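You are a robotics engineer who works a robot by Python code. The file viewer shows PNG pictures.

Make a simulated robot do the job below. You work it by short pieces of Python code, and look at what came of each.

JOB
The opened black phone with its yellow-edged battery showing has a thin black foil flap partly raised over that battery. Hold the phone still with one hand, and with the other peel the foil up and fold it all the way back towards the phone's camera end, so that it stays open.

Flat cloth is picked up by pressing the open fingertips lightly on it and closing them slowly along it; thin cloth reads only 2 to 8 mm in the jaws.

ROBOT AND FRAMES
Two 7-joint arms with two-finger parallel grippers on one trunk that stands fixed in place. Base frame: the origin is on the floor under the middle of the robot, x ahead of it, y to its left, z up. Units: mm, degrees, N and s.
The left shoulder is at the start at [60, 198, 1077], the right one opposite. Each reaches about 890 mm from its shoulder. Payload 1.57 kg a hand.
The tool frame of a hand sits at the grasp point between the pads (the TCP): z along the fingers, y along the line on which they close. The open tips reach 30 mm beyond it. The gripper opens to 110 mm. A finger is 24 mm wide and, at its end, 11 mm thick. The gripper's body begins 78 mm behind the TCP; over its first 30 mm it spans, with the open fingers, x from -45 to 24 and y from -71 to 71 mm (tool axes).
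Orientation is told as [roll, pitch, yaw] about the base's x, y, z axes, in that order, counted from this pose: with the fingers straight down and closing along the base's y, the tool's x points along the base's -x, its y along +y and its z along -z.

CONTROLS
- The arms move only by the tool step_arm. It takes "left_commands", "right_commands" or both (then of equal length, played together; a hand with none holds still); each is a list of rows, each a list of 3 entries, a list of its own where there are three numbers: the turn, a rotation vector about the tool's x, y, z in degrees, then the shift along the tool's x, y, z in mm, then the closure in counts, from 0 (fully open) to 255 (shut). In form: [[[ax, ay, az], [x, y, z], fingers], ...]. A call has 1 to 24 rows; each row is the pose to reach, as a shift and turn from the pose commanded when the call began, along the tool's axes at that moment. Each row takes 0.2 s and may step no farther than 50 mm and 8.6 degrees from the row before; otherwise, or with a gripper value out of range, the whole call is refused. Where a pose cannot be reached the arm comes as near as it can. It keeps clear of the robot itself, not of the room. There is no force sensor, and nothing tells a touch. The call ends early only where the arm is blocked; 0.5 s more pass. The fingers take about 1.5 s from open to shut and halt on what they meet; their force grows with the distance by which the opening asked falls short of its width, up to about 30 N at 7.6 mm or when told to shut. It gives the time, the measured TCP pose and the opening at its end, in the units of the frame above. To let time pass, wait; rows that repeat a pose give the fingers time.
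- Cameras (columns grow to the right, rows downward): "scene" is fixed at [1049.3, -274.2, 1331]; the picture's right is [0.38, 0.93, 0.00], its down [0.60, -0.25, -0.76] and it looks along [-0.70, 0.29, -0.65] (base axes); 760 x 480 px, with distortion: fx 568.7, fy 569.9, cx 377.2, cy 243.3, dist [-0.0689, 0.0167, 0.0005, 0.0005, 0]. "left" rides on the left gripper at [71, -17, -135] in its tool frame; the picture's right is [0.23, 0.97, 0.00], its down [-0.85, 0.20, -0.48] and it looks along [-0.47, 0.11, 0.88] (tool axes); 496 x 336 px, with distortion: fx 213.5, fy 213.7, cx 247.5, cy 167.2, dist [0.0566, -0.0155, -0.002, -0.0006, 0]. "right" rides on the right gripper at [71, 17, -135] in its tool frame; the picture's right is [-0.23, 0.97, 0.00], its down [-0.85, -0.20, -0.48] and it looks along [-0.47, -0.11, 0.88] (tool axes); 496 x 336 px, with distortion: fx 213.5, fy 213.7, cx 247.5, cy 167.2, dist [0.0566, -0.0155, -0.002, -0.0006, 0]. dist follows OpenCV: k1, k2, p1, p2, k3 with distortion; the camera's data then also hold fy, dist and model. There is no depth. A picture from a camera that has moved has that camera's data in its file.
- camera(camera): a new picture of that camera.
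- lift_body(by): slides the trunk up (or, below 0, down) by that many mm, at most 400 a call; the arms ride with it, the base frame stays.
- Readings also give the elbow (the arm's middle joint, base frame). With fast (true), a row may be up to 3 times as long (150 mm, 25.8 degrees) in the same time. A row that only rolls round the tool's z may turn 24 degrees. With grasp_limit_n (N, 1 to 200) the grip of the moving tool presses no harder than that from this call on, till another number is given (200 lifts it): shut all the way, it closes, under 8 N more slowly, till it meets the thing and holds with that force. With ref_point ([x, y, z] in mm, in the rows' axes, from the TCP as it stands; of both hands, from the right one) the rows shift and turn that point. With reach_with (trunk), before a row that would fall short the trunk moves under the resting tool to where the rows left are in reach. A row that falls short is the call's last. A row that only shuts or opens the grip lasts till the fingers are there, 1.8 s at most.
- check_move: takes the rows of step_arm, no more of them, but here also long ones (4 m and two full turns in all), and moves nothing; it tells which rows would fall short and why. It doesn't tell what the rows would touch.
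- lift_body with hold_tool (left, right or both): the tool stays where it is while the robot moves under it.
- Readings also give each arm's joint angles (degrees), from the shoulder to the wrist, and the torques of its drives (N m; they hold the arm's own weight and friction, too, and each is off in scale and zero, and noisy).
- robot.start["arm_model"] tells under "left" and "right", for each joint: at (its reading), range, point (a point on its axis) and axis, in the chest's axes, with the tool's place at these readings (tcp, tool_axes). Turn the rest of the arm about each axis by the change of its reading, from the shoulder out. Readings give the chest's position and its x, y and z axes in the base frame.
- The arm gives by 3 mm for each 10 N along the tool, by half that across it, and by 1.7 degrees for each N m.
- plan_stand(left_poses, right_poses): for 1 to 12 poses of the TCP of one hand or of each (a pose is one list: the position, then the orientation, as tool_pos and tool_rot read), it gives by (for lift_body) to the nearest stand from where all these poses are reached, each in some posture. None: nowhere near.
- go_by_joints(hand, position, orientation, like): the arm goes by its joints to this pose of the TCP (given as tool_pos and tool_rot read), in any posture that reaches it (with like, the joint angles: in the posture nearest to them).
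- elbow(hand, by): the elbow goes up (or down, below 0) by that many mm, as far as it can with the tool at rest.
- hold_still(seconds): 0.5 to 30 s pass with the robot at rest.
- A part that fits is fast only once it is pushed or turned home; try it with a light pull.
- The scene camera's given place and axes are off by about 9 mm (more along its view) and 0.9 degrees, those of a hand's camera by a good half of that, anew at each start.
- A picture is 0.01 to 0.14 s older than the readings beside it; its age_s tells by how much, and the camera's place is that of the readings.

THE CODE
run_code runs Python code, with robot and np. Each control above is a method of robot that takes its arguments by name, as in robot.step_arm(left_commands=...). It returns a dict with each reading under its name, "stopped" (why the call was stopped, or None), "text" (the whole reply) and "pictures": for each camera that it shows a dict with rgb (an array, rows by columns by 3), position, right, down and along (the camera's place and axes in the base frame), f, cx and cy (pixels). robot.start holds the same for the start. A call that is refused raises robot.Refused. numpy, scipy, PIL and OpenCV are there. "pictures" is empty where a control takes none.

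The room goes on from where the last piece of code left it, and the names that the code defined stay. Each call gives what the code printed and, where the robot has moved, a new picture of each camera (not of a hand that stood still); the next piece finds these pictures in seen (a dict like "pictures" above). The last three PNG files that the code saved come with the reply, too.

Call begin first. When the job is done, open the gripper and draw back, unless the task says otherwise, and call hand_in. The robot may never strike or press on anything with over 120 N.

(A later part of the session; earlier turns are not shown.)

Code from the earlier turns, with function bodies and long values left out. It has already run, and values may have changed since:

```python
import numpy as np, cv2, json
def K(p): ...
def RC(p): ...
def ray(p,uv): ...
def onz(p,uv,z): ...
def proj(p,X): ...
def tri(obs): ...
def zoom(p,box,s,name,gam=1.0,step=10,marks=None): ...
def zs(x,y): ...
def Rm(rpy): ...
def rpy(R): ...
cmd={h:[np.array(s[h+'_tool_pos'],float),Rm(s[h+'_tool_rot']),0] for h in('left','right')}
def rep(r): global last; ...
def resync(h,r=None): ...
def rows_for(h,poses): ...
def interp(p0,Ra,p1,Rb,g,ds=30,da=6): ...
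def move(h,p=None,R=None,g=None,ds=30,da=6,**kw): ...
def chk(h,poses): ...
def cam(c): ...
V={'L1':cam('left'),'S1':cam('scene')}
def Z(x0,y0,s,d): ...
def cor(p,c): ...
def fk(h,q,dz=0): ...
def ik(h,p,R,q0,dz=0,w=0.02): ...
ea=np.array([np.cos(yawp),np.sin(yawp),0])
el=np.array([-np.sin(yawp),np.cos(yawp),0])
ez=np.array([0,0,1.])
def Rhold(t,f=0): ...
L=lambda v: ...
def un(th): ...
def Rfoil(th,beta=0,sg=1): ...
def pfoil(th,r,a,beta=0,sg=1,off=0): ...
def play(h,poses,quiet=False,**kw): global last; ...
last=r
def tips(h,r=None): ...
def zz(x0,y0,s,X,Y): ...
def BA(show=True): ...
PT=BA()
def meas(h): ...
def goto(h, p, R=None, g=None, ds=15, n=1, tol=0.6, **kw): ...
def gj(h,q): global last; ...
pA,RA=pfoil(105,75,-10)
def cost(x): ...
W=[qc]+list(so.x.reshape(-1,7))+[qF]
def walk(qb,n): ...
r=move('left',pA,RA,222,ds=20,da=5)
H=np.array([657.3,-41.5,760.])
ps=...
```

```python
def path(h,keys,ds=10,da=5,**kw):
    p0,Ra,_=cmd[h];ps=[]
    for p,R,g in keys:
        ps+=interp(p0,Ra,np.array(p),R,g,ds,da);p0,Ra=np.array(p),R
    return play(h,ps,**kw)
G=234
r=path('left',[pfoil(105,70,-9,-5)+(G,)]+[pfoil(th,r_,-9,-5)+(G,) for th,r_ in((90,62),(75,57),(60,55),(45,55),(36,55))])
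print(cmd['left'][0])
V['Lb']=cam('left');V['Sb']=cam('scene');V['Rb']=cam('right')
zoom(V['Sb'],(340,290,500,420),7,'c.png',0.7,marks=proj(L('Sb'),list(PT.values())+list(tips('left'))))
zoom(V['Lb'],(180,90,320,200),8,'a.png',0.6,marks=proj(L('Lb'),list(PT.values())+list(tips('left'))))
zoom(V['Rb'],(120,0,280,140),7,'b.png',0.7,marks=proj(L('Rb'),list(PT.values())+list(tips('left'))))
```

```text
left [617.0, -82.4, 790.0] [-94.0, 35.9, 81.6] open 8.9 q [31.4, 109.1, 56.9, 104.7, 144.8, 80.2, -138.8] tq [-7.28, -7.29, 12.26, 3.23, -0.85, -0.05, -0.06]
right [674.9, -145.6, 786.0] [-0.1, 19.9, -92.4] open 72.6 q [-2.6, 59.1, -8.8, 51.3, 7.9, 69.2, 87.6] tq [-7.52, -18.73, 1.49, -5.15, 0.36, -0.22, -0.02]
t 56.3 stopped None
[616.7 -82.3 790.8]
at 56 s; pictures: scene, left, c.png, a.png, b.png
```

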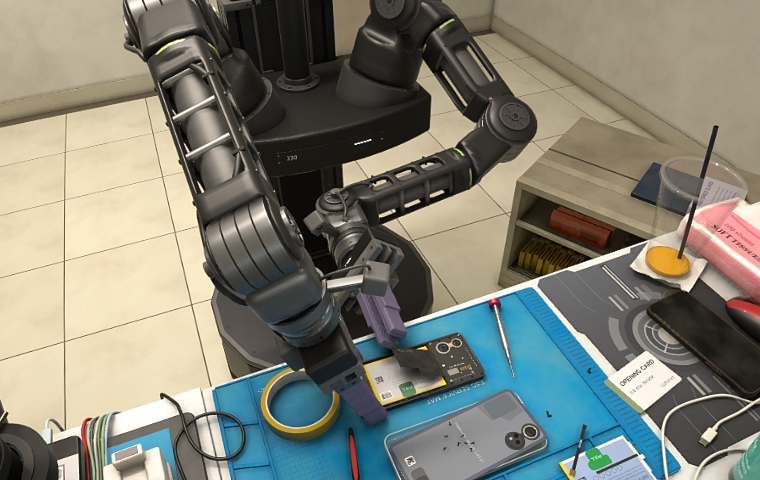

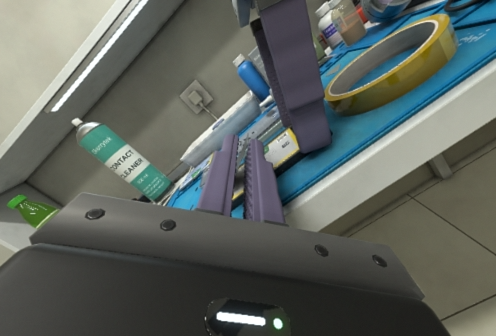

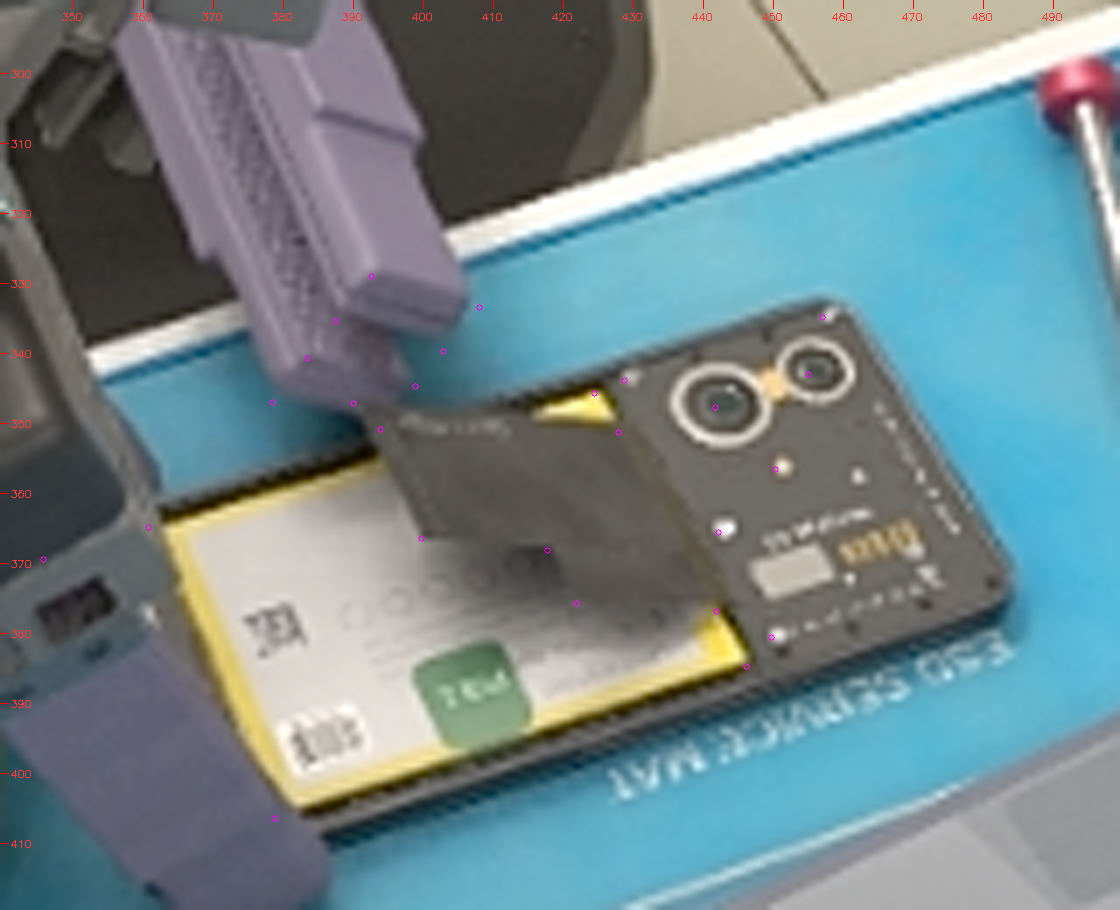

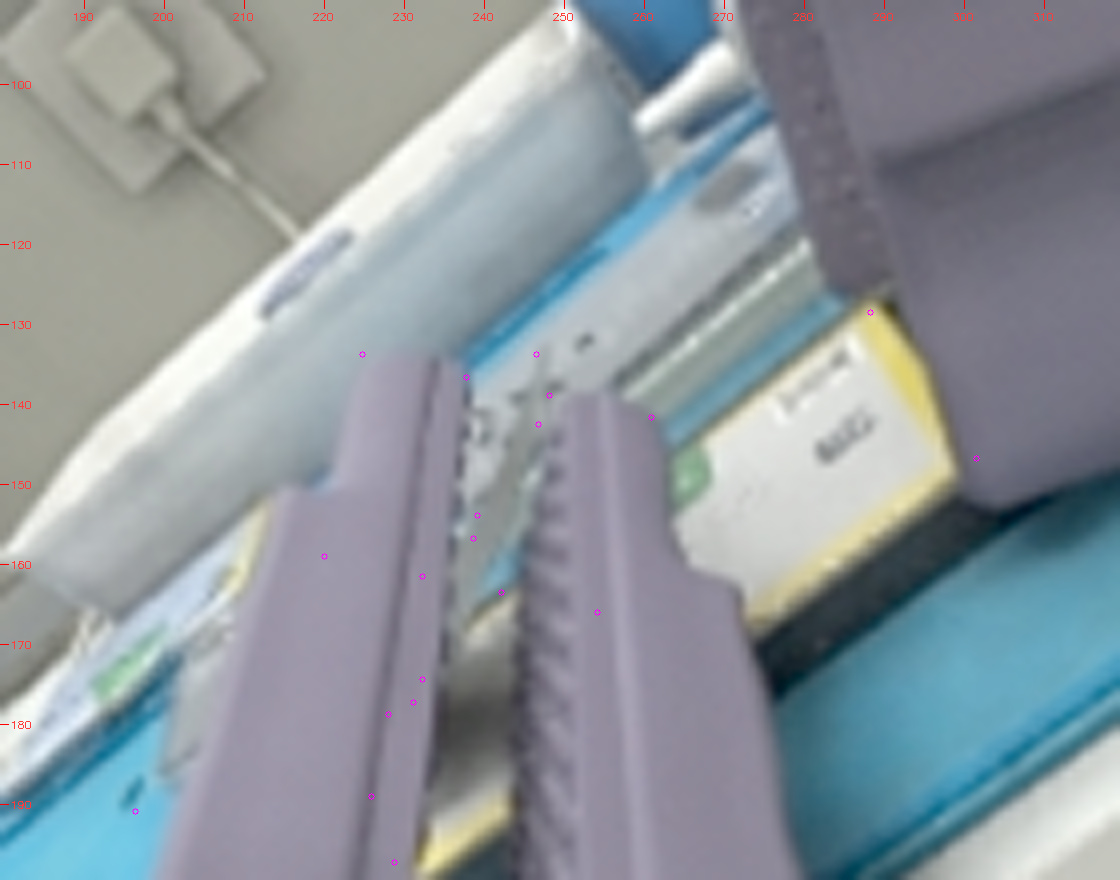

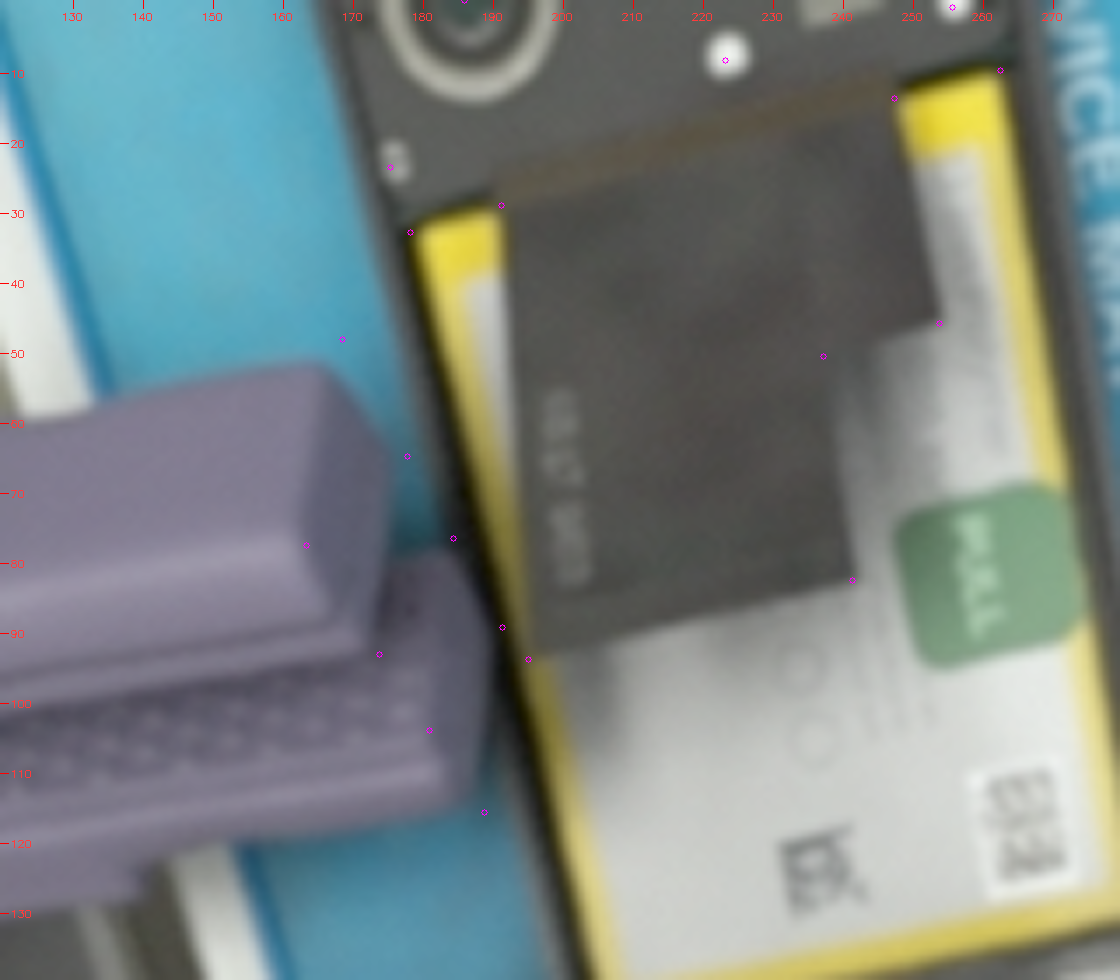

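```python
r=path('left',[pfoil(31.8,54,-7,-5)+(G,)],quiet=True)
r=path('left',[pfoil(31.8,54,4,-3)+(G,)],ds=3)
def look(tag):
    V['L'+tag]=cam('left');V['S'+tag]=cam('scene');V['R'+tag]=cam('right')
    mk=list(PT.values())
    zoom(V['S'+tag],(350,290,510,420),7,'c.png',0.7)
    zoom(V['L'+tag],(180,100,320,210),8,'a.png',0.6)
    zoom(V['R'+tag],(120,0,290,140),6,'b.png',0.7)
look('c')
print(cmd['left'][0])
```

```text
left [628.5, -86.8, 787.7] [-92.0, 31.9, 84.0] open 8.9 q [29.0, 108.5, 58.1, 102.0, 148.1, 80.3, -142.5] tq [-8.07, -7.84, 12.44, 2.77, -0.84, -0.1, -0.06]
right [674.9, -145.6, 786.0] [-0.1, 19.9, -92.4] open 72.6 q [-2.6, 59.1, -8.8, 51.4, 7.9, 69.2, 87.6] tq [-7.84, -18.11, 1.33, -5.63, 0.25, -0.19, 0.09]
t 58.3 stopped None
[629.6 -85.  787.6]
at 58 s; pictures: scene, left, c.png, a.png, b.png
```

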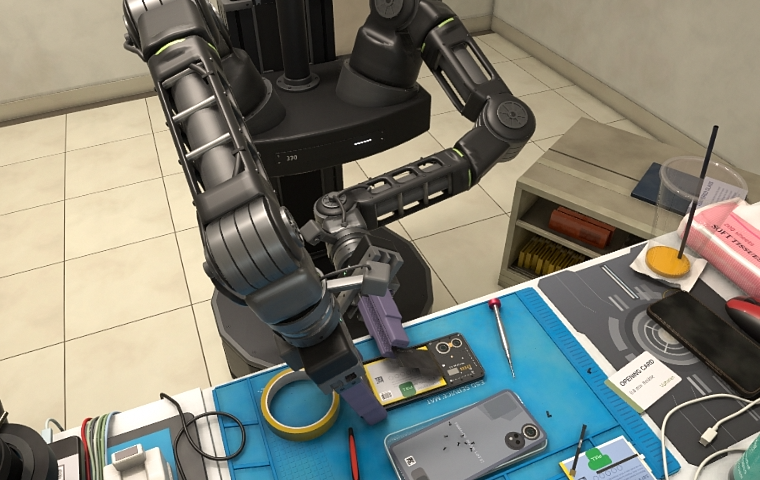

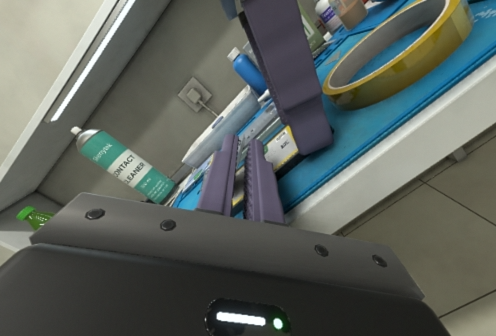

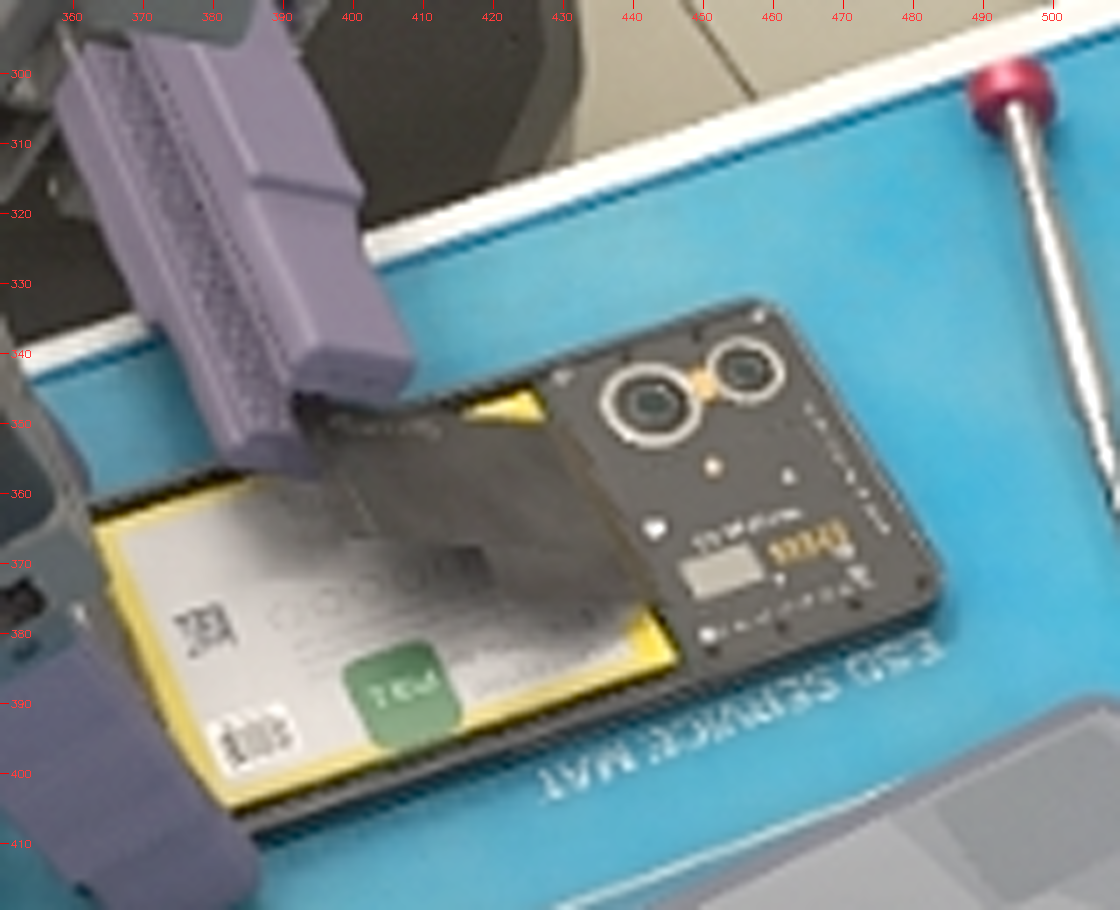

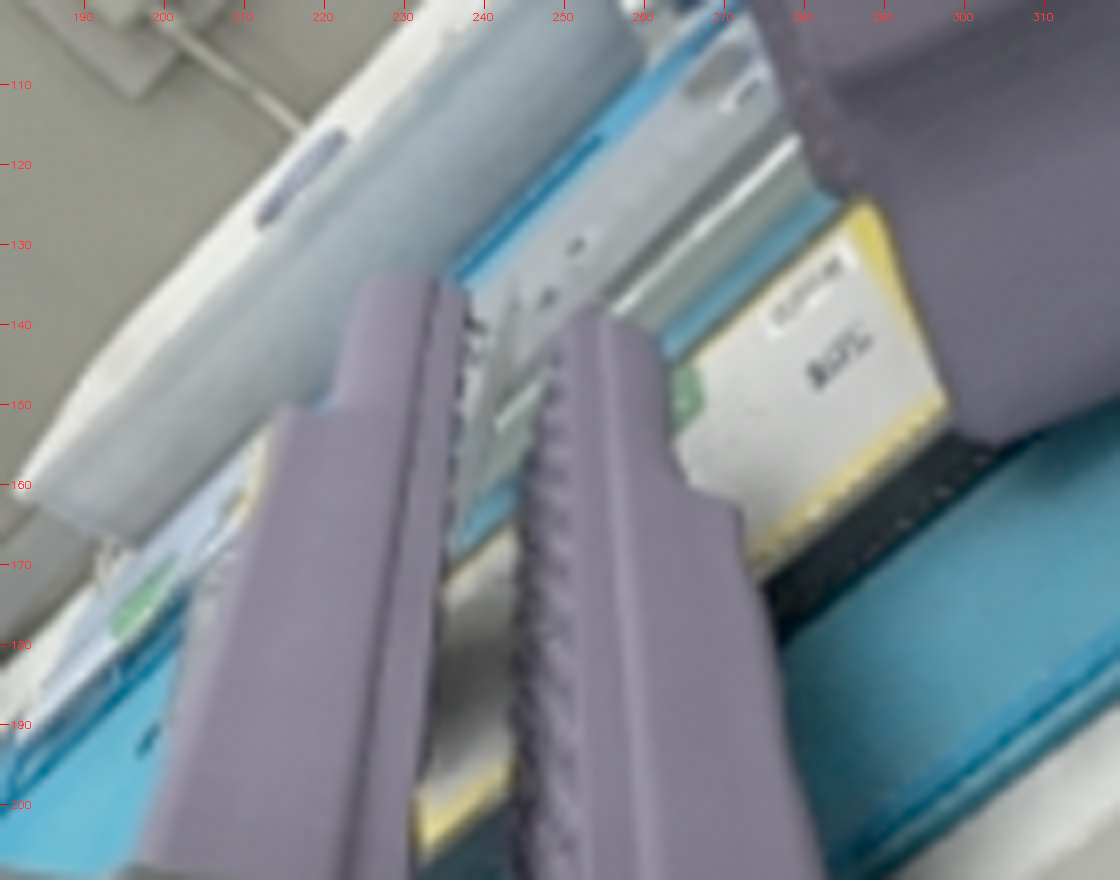

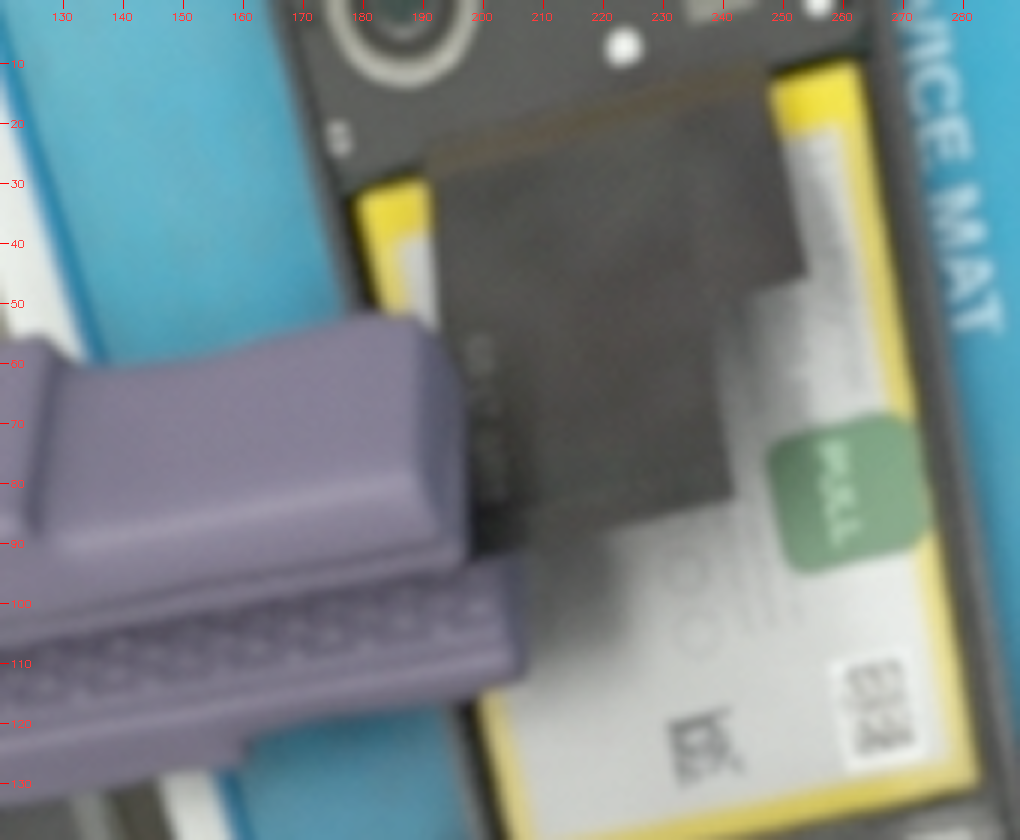

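```python
r=path('left',[pfoil(32,53.5,19,-1,off=0.5)+(G,)],ds=3)
look('d')
print(cmd['left'][0])
p,R=meas('left')
for n in('ta','tb','ni','ha','hb'): print(n,R.T@(PT[n]+[0.3,0.5,0]-p))
```

```text
left [643.6, -86.3, 789.4] [-90.9, 32.5, 86.6] open 8.9 q [27.0, 109.2, 60.2, 98.7, 150.0, 80.3, -142.7] tq [-7.67, -8.24, 12.38, 2.98, -0.89, -0.08, -0.03]
right [674.9, -145.6, 786.0] [-0.1, 19.9, -92.4] open 72.6 q [-2.6, 59.1, -8.8, 51.4, 7.9, 69.2, 87.6] tq [-7.41, -18.65, 1.61, -4.99, 0.3, -0.2, 0.04]
t 59.5 stopped None
[644.5 -85.7 788.5]
ta [ 5.9  1.8 11.6]
tb [ 5.2  2.  41.7]
ni [-21.5   1.1  42.1]
ha [-53.8   0.6  11. ]
hb [-53.5   0.5  53. ]
at 60 s; pictures: scene, left, c.png, a.png, b.png
```

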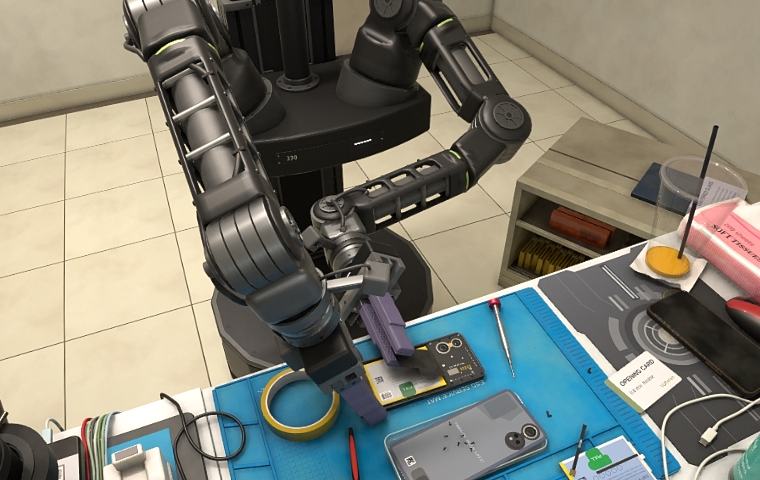

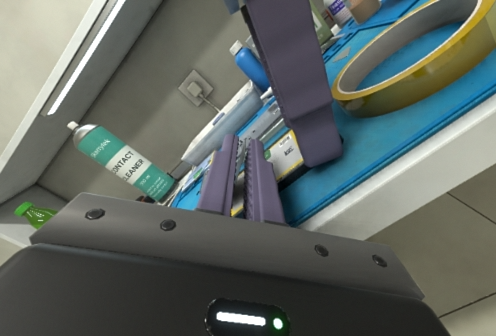

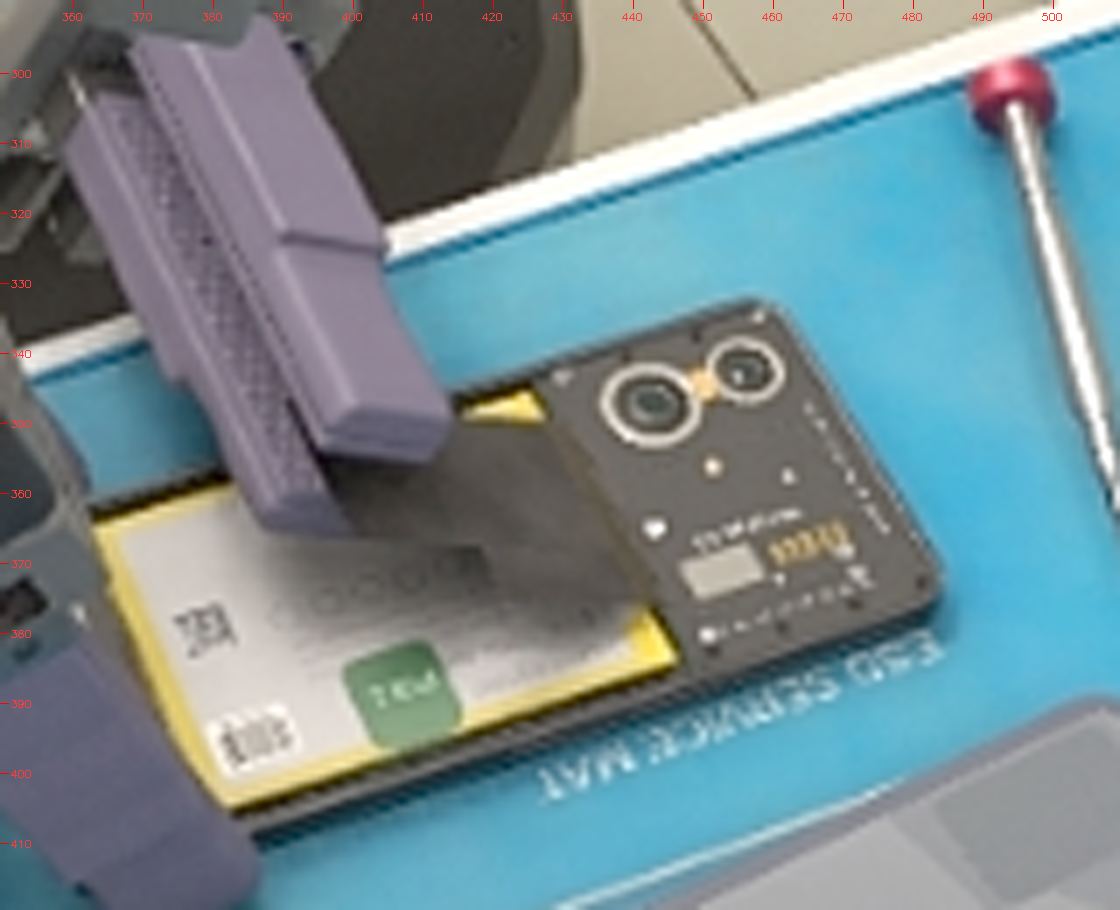

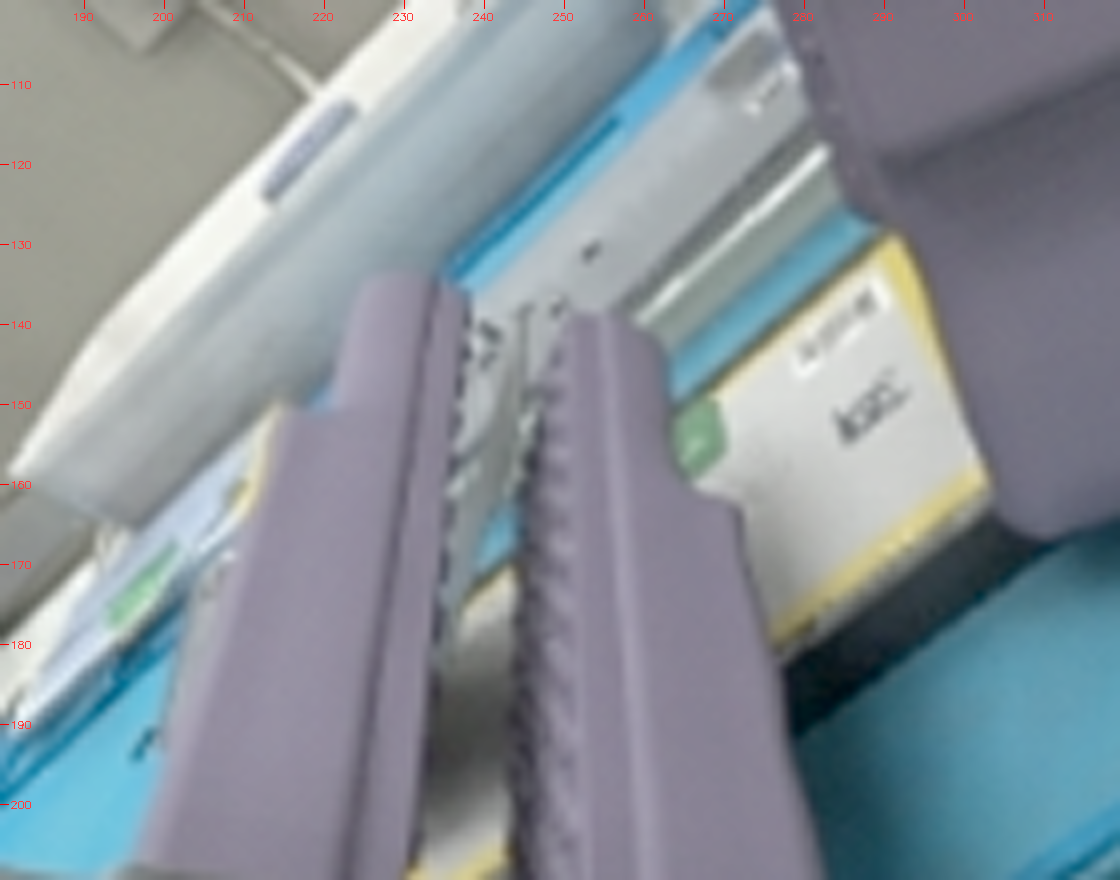

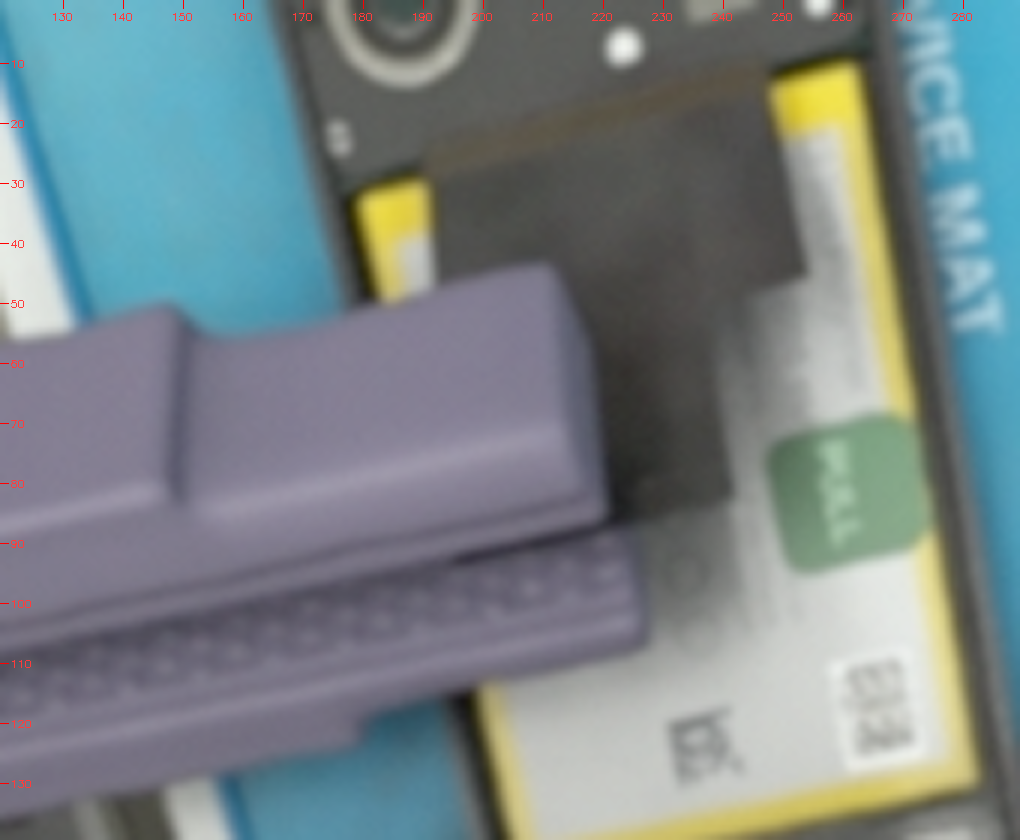

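```python
r=path('left',[pfoil(32,53.5,19,-1,off=-0.3)+(G,)],quiet=True)
r=move('left',g=255,grasp_limit_n=2)
r=robot.hold_still(seconds=0.8);rep(r)
def arc(t0,t1,g,step=2.5,r_=53.5,a=19,b=-1,off=-0.3):
    n=max(1,int(np.ceil(abs(t1-t0)/step)))
    return [pfoil(t,r_,a,b,off=off)+(g,) for t in np.linspace(t0,t1,n+1)[1:]]
r=play('left',arc(32,50,255,step=2))
look('e')
```

```text
left [645.1, -85.5, 791.0] [-90.8, 32.2, 86.5] open 0.0 q [27.0, 109.0, 60.2, 98.7, 150.2, 80.2, -142.9] tq [-7.71, -6.97, 9.92, 2.64, -0.35, -0.41, 0.06]
right [674.9, -145.7, 786.1] [-0.2, 19.9, -92.2] open 72.6 q [-2.6, 59.1, -8.8, 51.4, 7.8, 69.1, 87.5] tq [-8.39, -18.23, 1.47, -5.58, 0.43, 0.09, 0.1]
t 61.0 stopped None
left [645.1, -85.7, 790.7] [-90.7, 32.2, 86.5] open 0.0 q [26.9, 109.0, 60.2, 98.7, 150.2, 80.2, -143.0] tq [-7.77, -6.55, 10.42, 2.9, -0.29, -0.38, 0.1]
right [674.9, -145.8, 786.0] [-0.1, 19.9, -92.4] open 72.6 q [-2.6, 59.2, -8.8, 51.3, 7.8, 69.2, 87.6] tq [-8.16, -18.49, 1.85, -5.08, 0.61, -0.26, -0.01]
t 61.8 stopped None
left [645.1, -74.9, 803.0] [-91.3, 49.7, 86.1] open 0.0 q [31.0, 112.1, 64.1, 101.3, 147.6, 78.0, -131.0] tq [-8.22, -5.92, 9.69, 3.21, -0.22, -0.7, 0.14]
right [674.3, -145.7, 785.2] [0.0, 19.8, -92.3] open 72.6 q [-2.6, 59.2, -8.8, 51.2, 7.8, 69.3, 87.6] tq [-9.28, -18.23, 2.06, -5.04, 0.69, 0.13, 0.14]
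t 63.9 stopped None
at 64 s; pictures: scene, left, c.png, a.png, b.png
```

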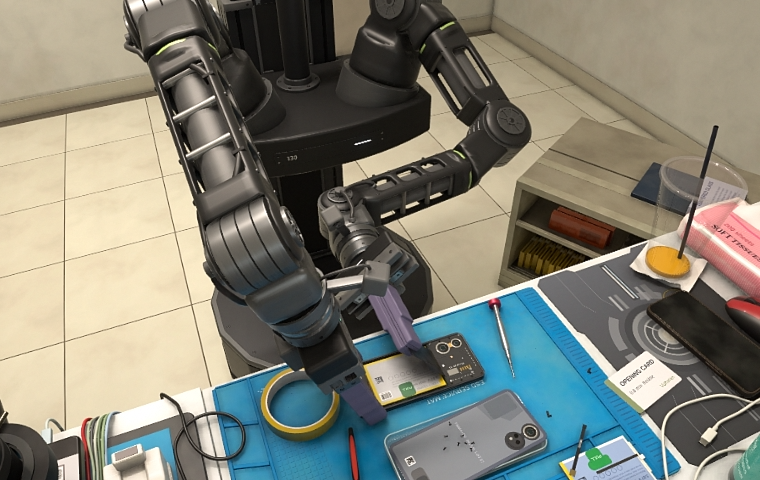

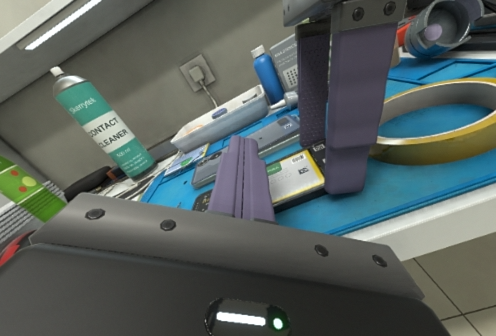

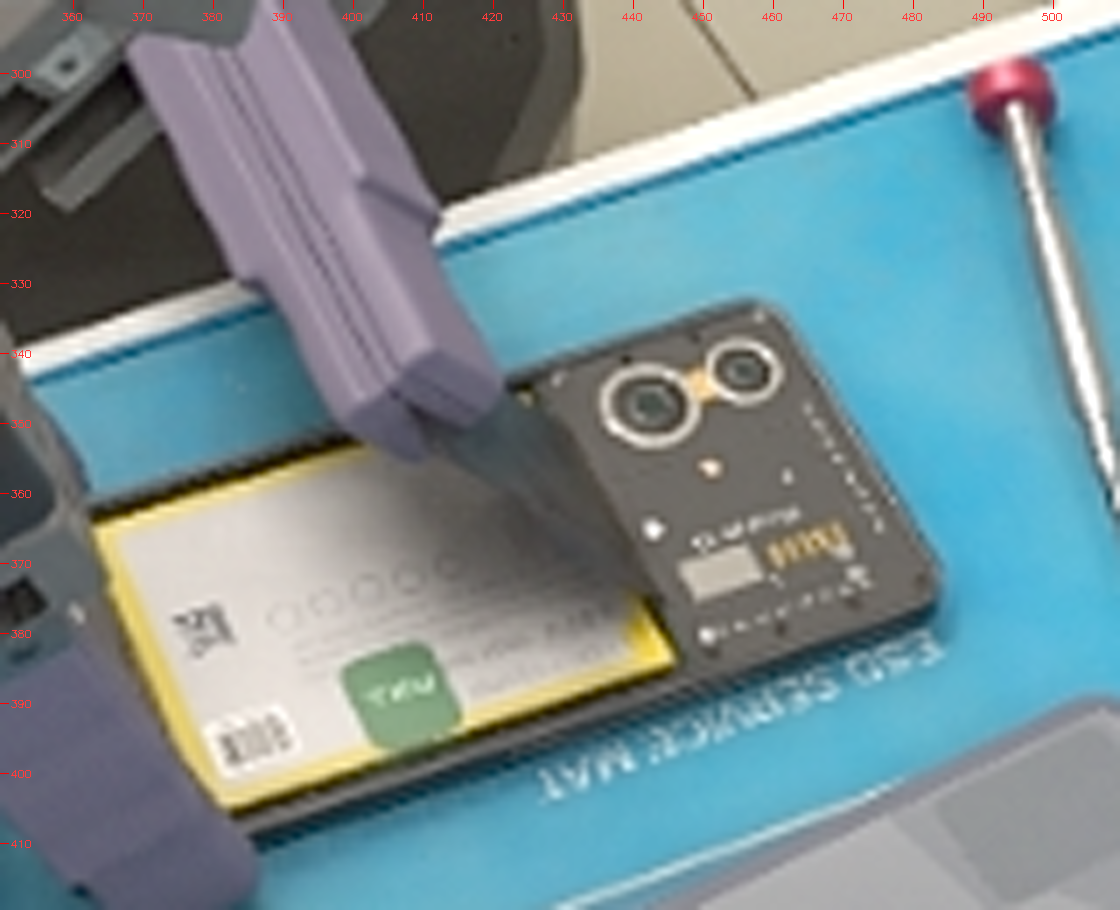

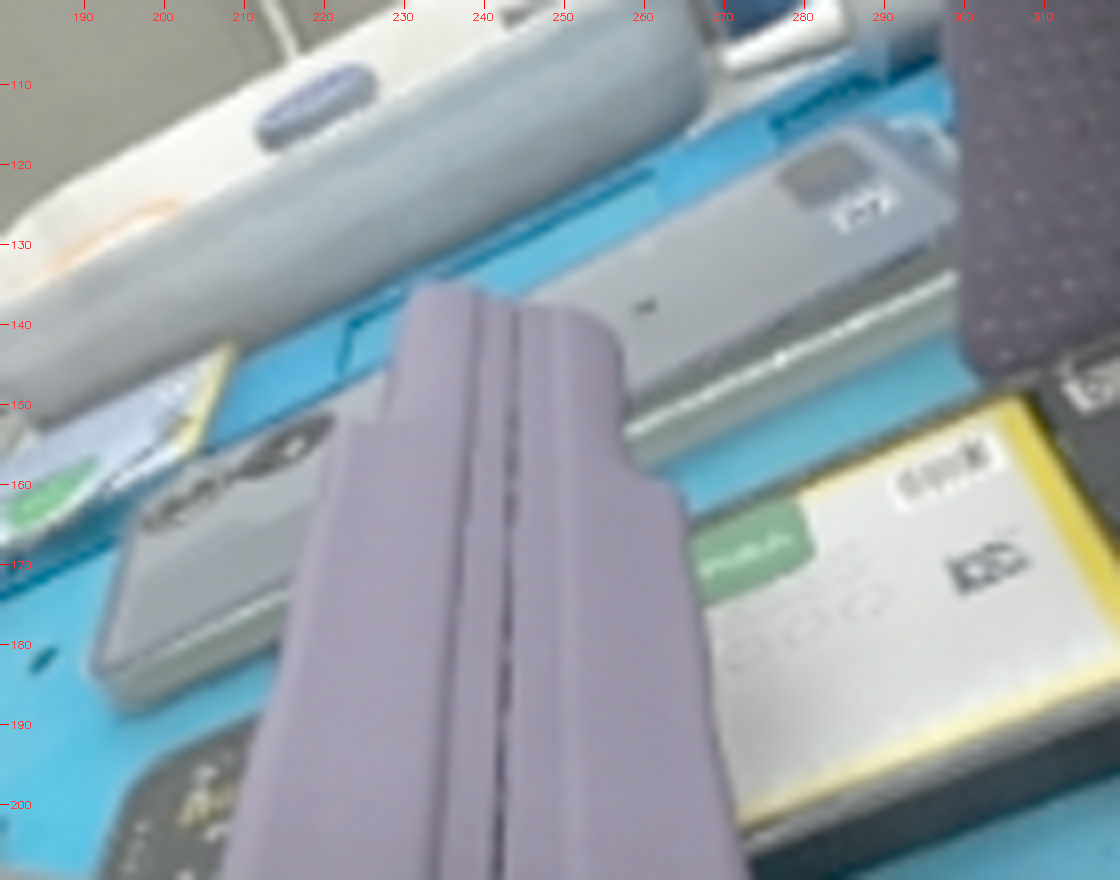

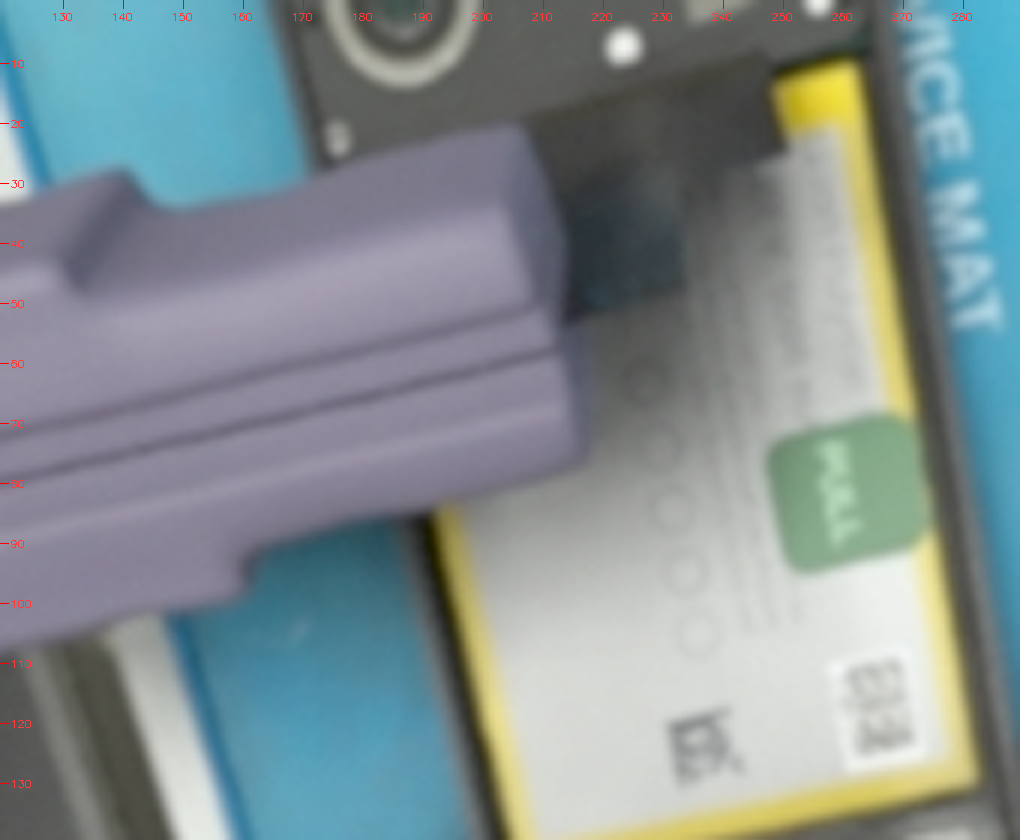

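```python
zoom(V['Re'],(200,0,280,50),12,'b.png',0.6)
Hc=onz(L('Re'),zz(120,0,6,765,52),760.5);print('fold corner',Hc,(Hc-H)@el, 'battery corner',(onz(L('Re'),zz(120,0,6,857,58),760)-H)@el)
H=np.array([657.3,-41.5,760.])+el*3.0+ez*0.5
p,R=meas('left');print('hinge in tool frame',R.T@(H+ea*19-p))
u,n=un(50);print('radius',(p+30*R[:,2]-H)@u,'off',(p+30*R[:,2]-H)@n,'a',(p+30*R[:,2]-H)@ea)
RR=55.8
r=play('left',[pfoil(50,RR,19,-1)+(255,)]*2)
print(cmd['left'][0])
r=play('left',arc(50,66,255,step=2,r_=RR,off=0))
print(cmd['left'][0])
```

```text
fold corner [699.5 -41.6 760.5] 1.5460057398787586 battery corner -1.4470881658898445
hinge in tool frame [-56.8  -0.6  28.8]
radius 56.793761787369846 off -0.881049273705187 a 19.145308760393213
left [645.1, -74.5, 803.4] [-91.2, 50.0, 86.2] open 0.0 q [31.2, 112.0, 64.1, 101.5, 147.7, 77.9, -130.9] tq [-6.31, -6.86, 11.88, 2.68, -0.75, 0.03, 0.0]
right [674.3, -145.7, 785.2] [0.0, 19.9, -92.4] open 72.6 q [-2.7, 59.1, -8.8, 51.2, 7.8, 69.3, 87.6] tq [-8.51, -17.99, 1.89, -5.56, 0.5, 0.19, 0.23]
t 64.4 stopped None
[645.  -73.6 802.8]
left [644.9, -61.2, 812.2] [-92.4, 66.1, 85.1] open 0.0 q [35.7, 115.6, 67.2, 103.9, 145.0, 74.8, -119.6] tq [-7.0, -6.67, 10.35, 4.22, -0.87, -0.35, 0.01]
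right [674.3, -145.6, 785.2] [0.0, 19.9, -92.5] open 72.6 q [-2.6, 59.1, -8.8, 51.4, 7.8, 69.1, 87.7] tq [-8.5, -18.32, 2.11, -4.96, 0.54, -0.28, 0.02]
t 66.4 stopped None
[645.5 -60.5 811. ]
at 66 s; pictures: scene, left, b.png
```

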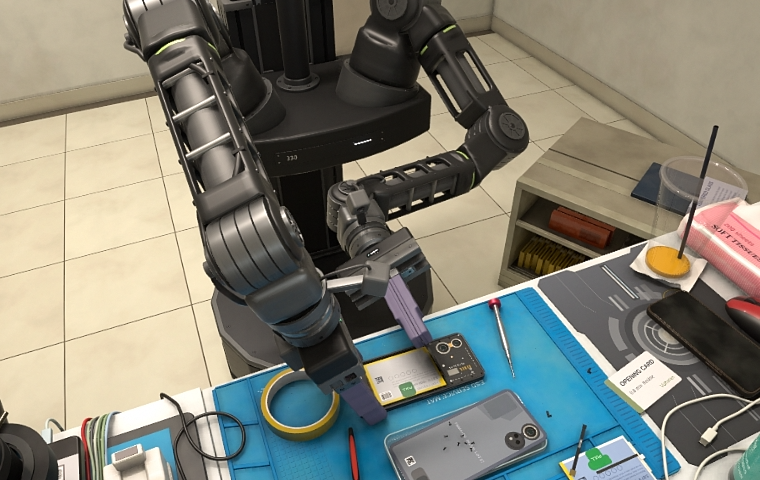

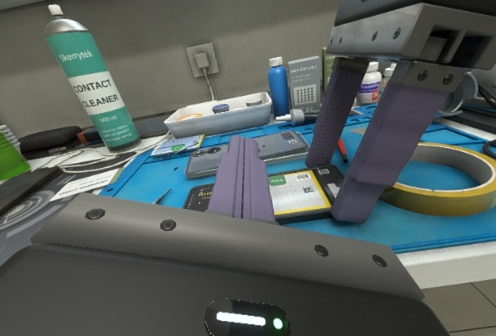

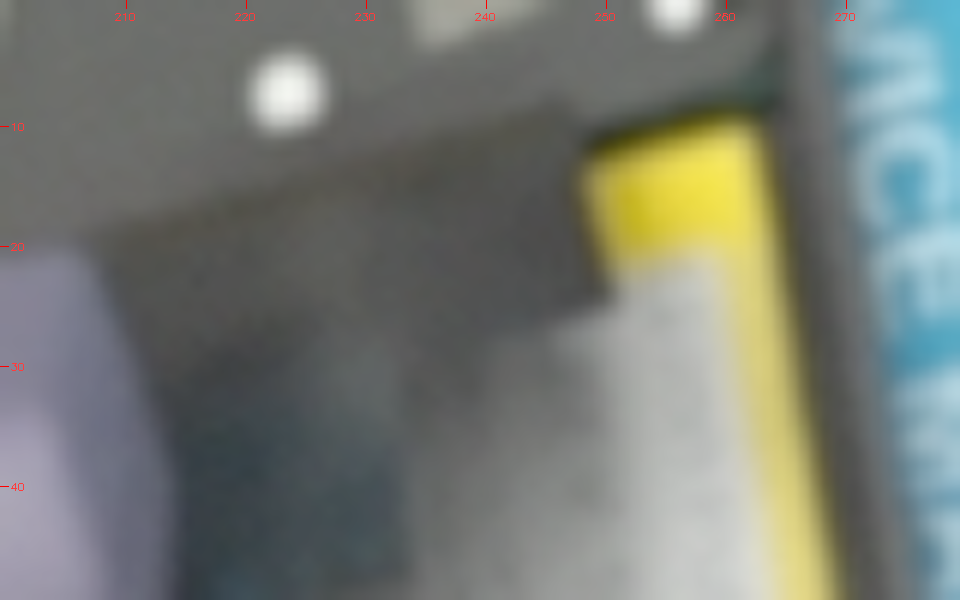

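```python
c=chk('left',arc(66,162,255,step=4.5,r_=RR,off=0))
def stage(t0,t1,**kw):
    r=play('left',arc(t0,t1,255,step=2,r_=RR,off=0),quiet=True)
    u,n=un(t1);e=meas('left')[0]-cmd['left'][0]
    print(t1,'err u,n,a',np.array([e@u,e@n,e@ea]),'q',r['left_joint angles'],'tq',r['left_joint torques'][4:],'right',r['right_tool_pos'],r['right_opening'])
    tq=r['left_joint torques'];return abs(tq[4]+.85)<.8 and abs(tq[5]+.3)<.8 and abs(tq[6])<.25
th=66
for t in(80,95,110):
    ok=stage(th,t);th=t
    if not ok: break
look('f')
```

```text
every row is in reach
80 err u,n,a [ 1.  -1.2  0. ] q [38.0, 115.0, 67.3, 105.9, 145.2, 74.1, -106.7] tq [-0.69, -0.15, -0.1] right [674.2, -145.5, 785.3] 72.6
95 err u,n,a [ 1.1 -1.2  0.6] q [40.7, 115.2, 67.6, 107.4, 144.8, 73.1, -92.4] tq [-0.82, -0.37, -0.03] right [674.2, -145.5, 785.3] 72.6
110 err u,n,a [ 0.8 -1.  -0.4] q [43.0, 114.0, 66.7, 108.8, 145.0, 72.3, -76.9] tq [-0.71, -0.4, -0.04] right [674.0, -145.6, 785.2] 72.6
at 72 s; pictures: scene, left, c.png, a.png, b.png
```

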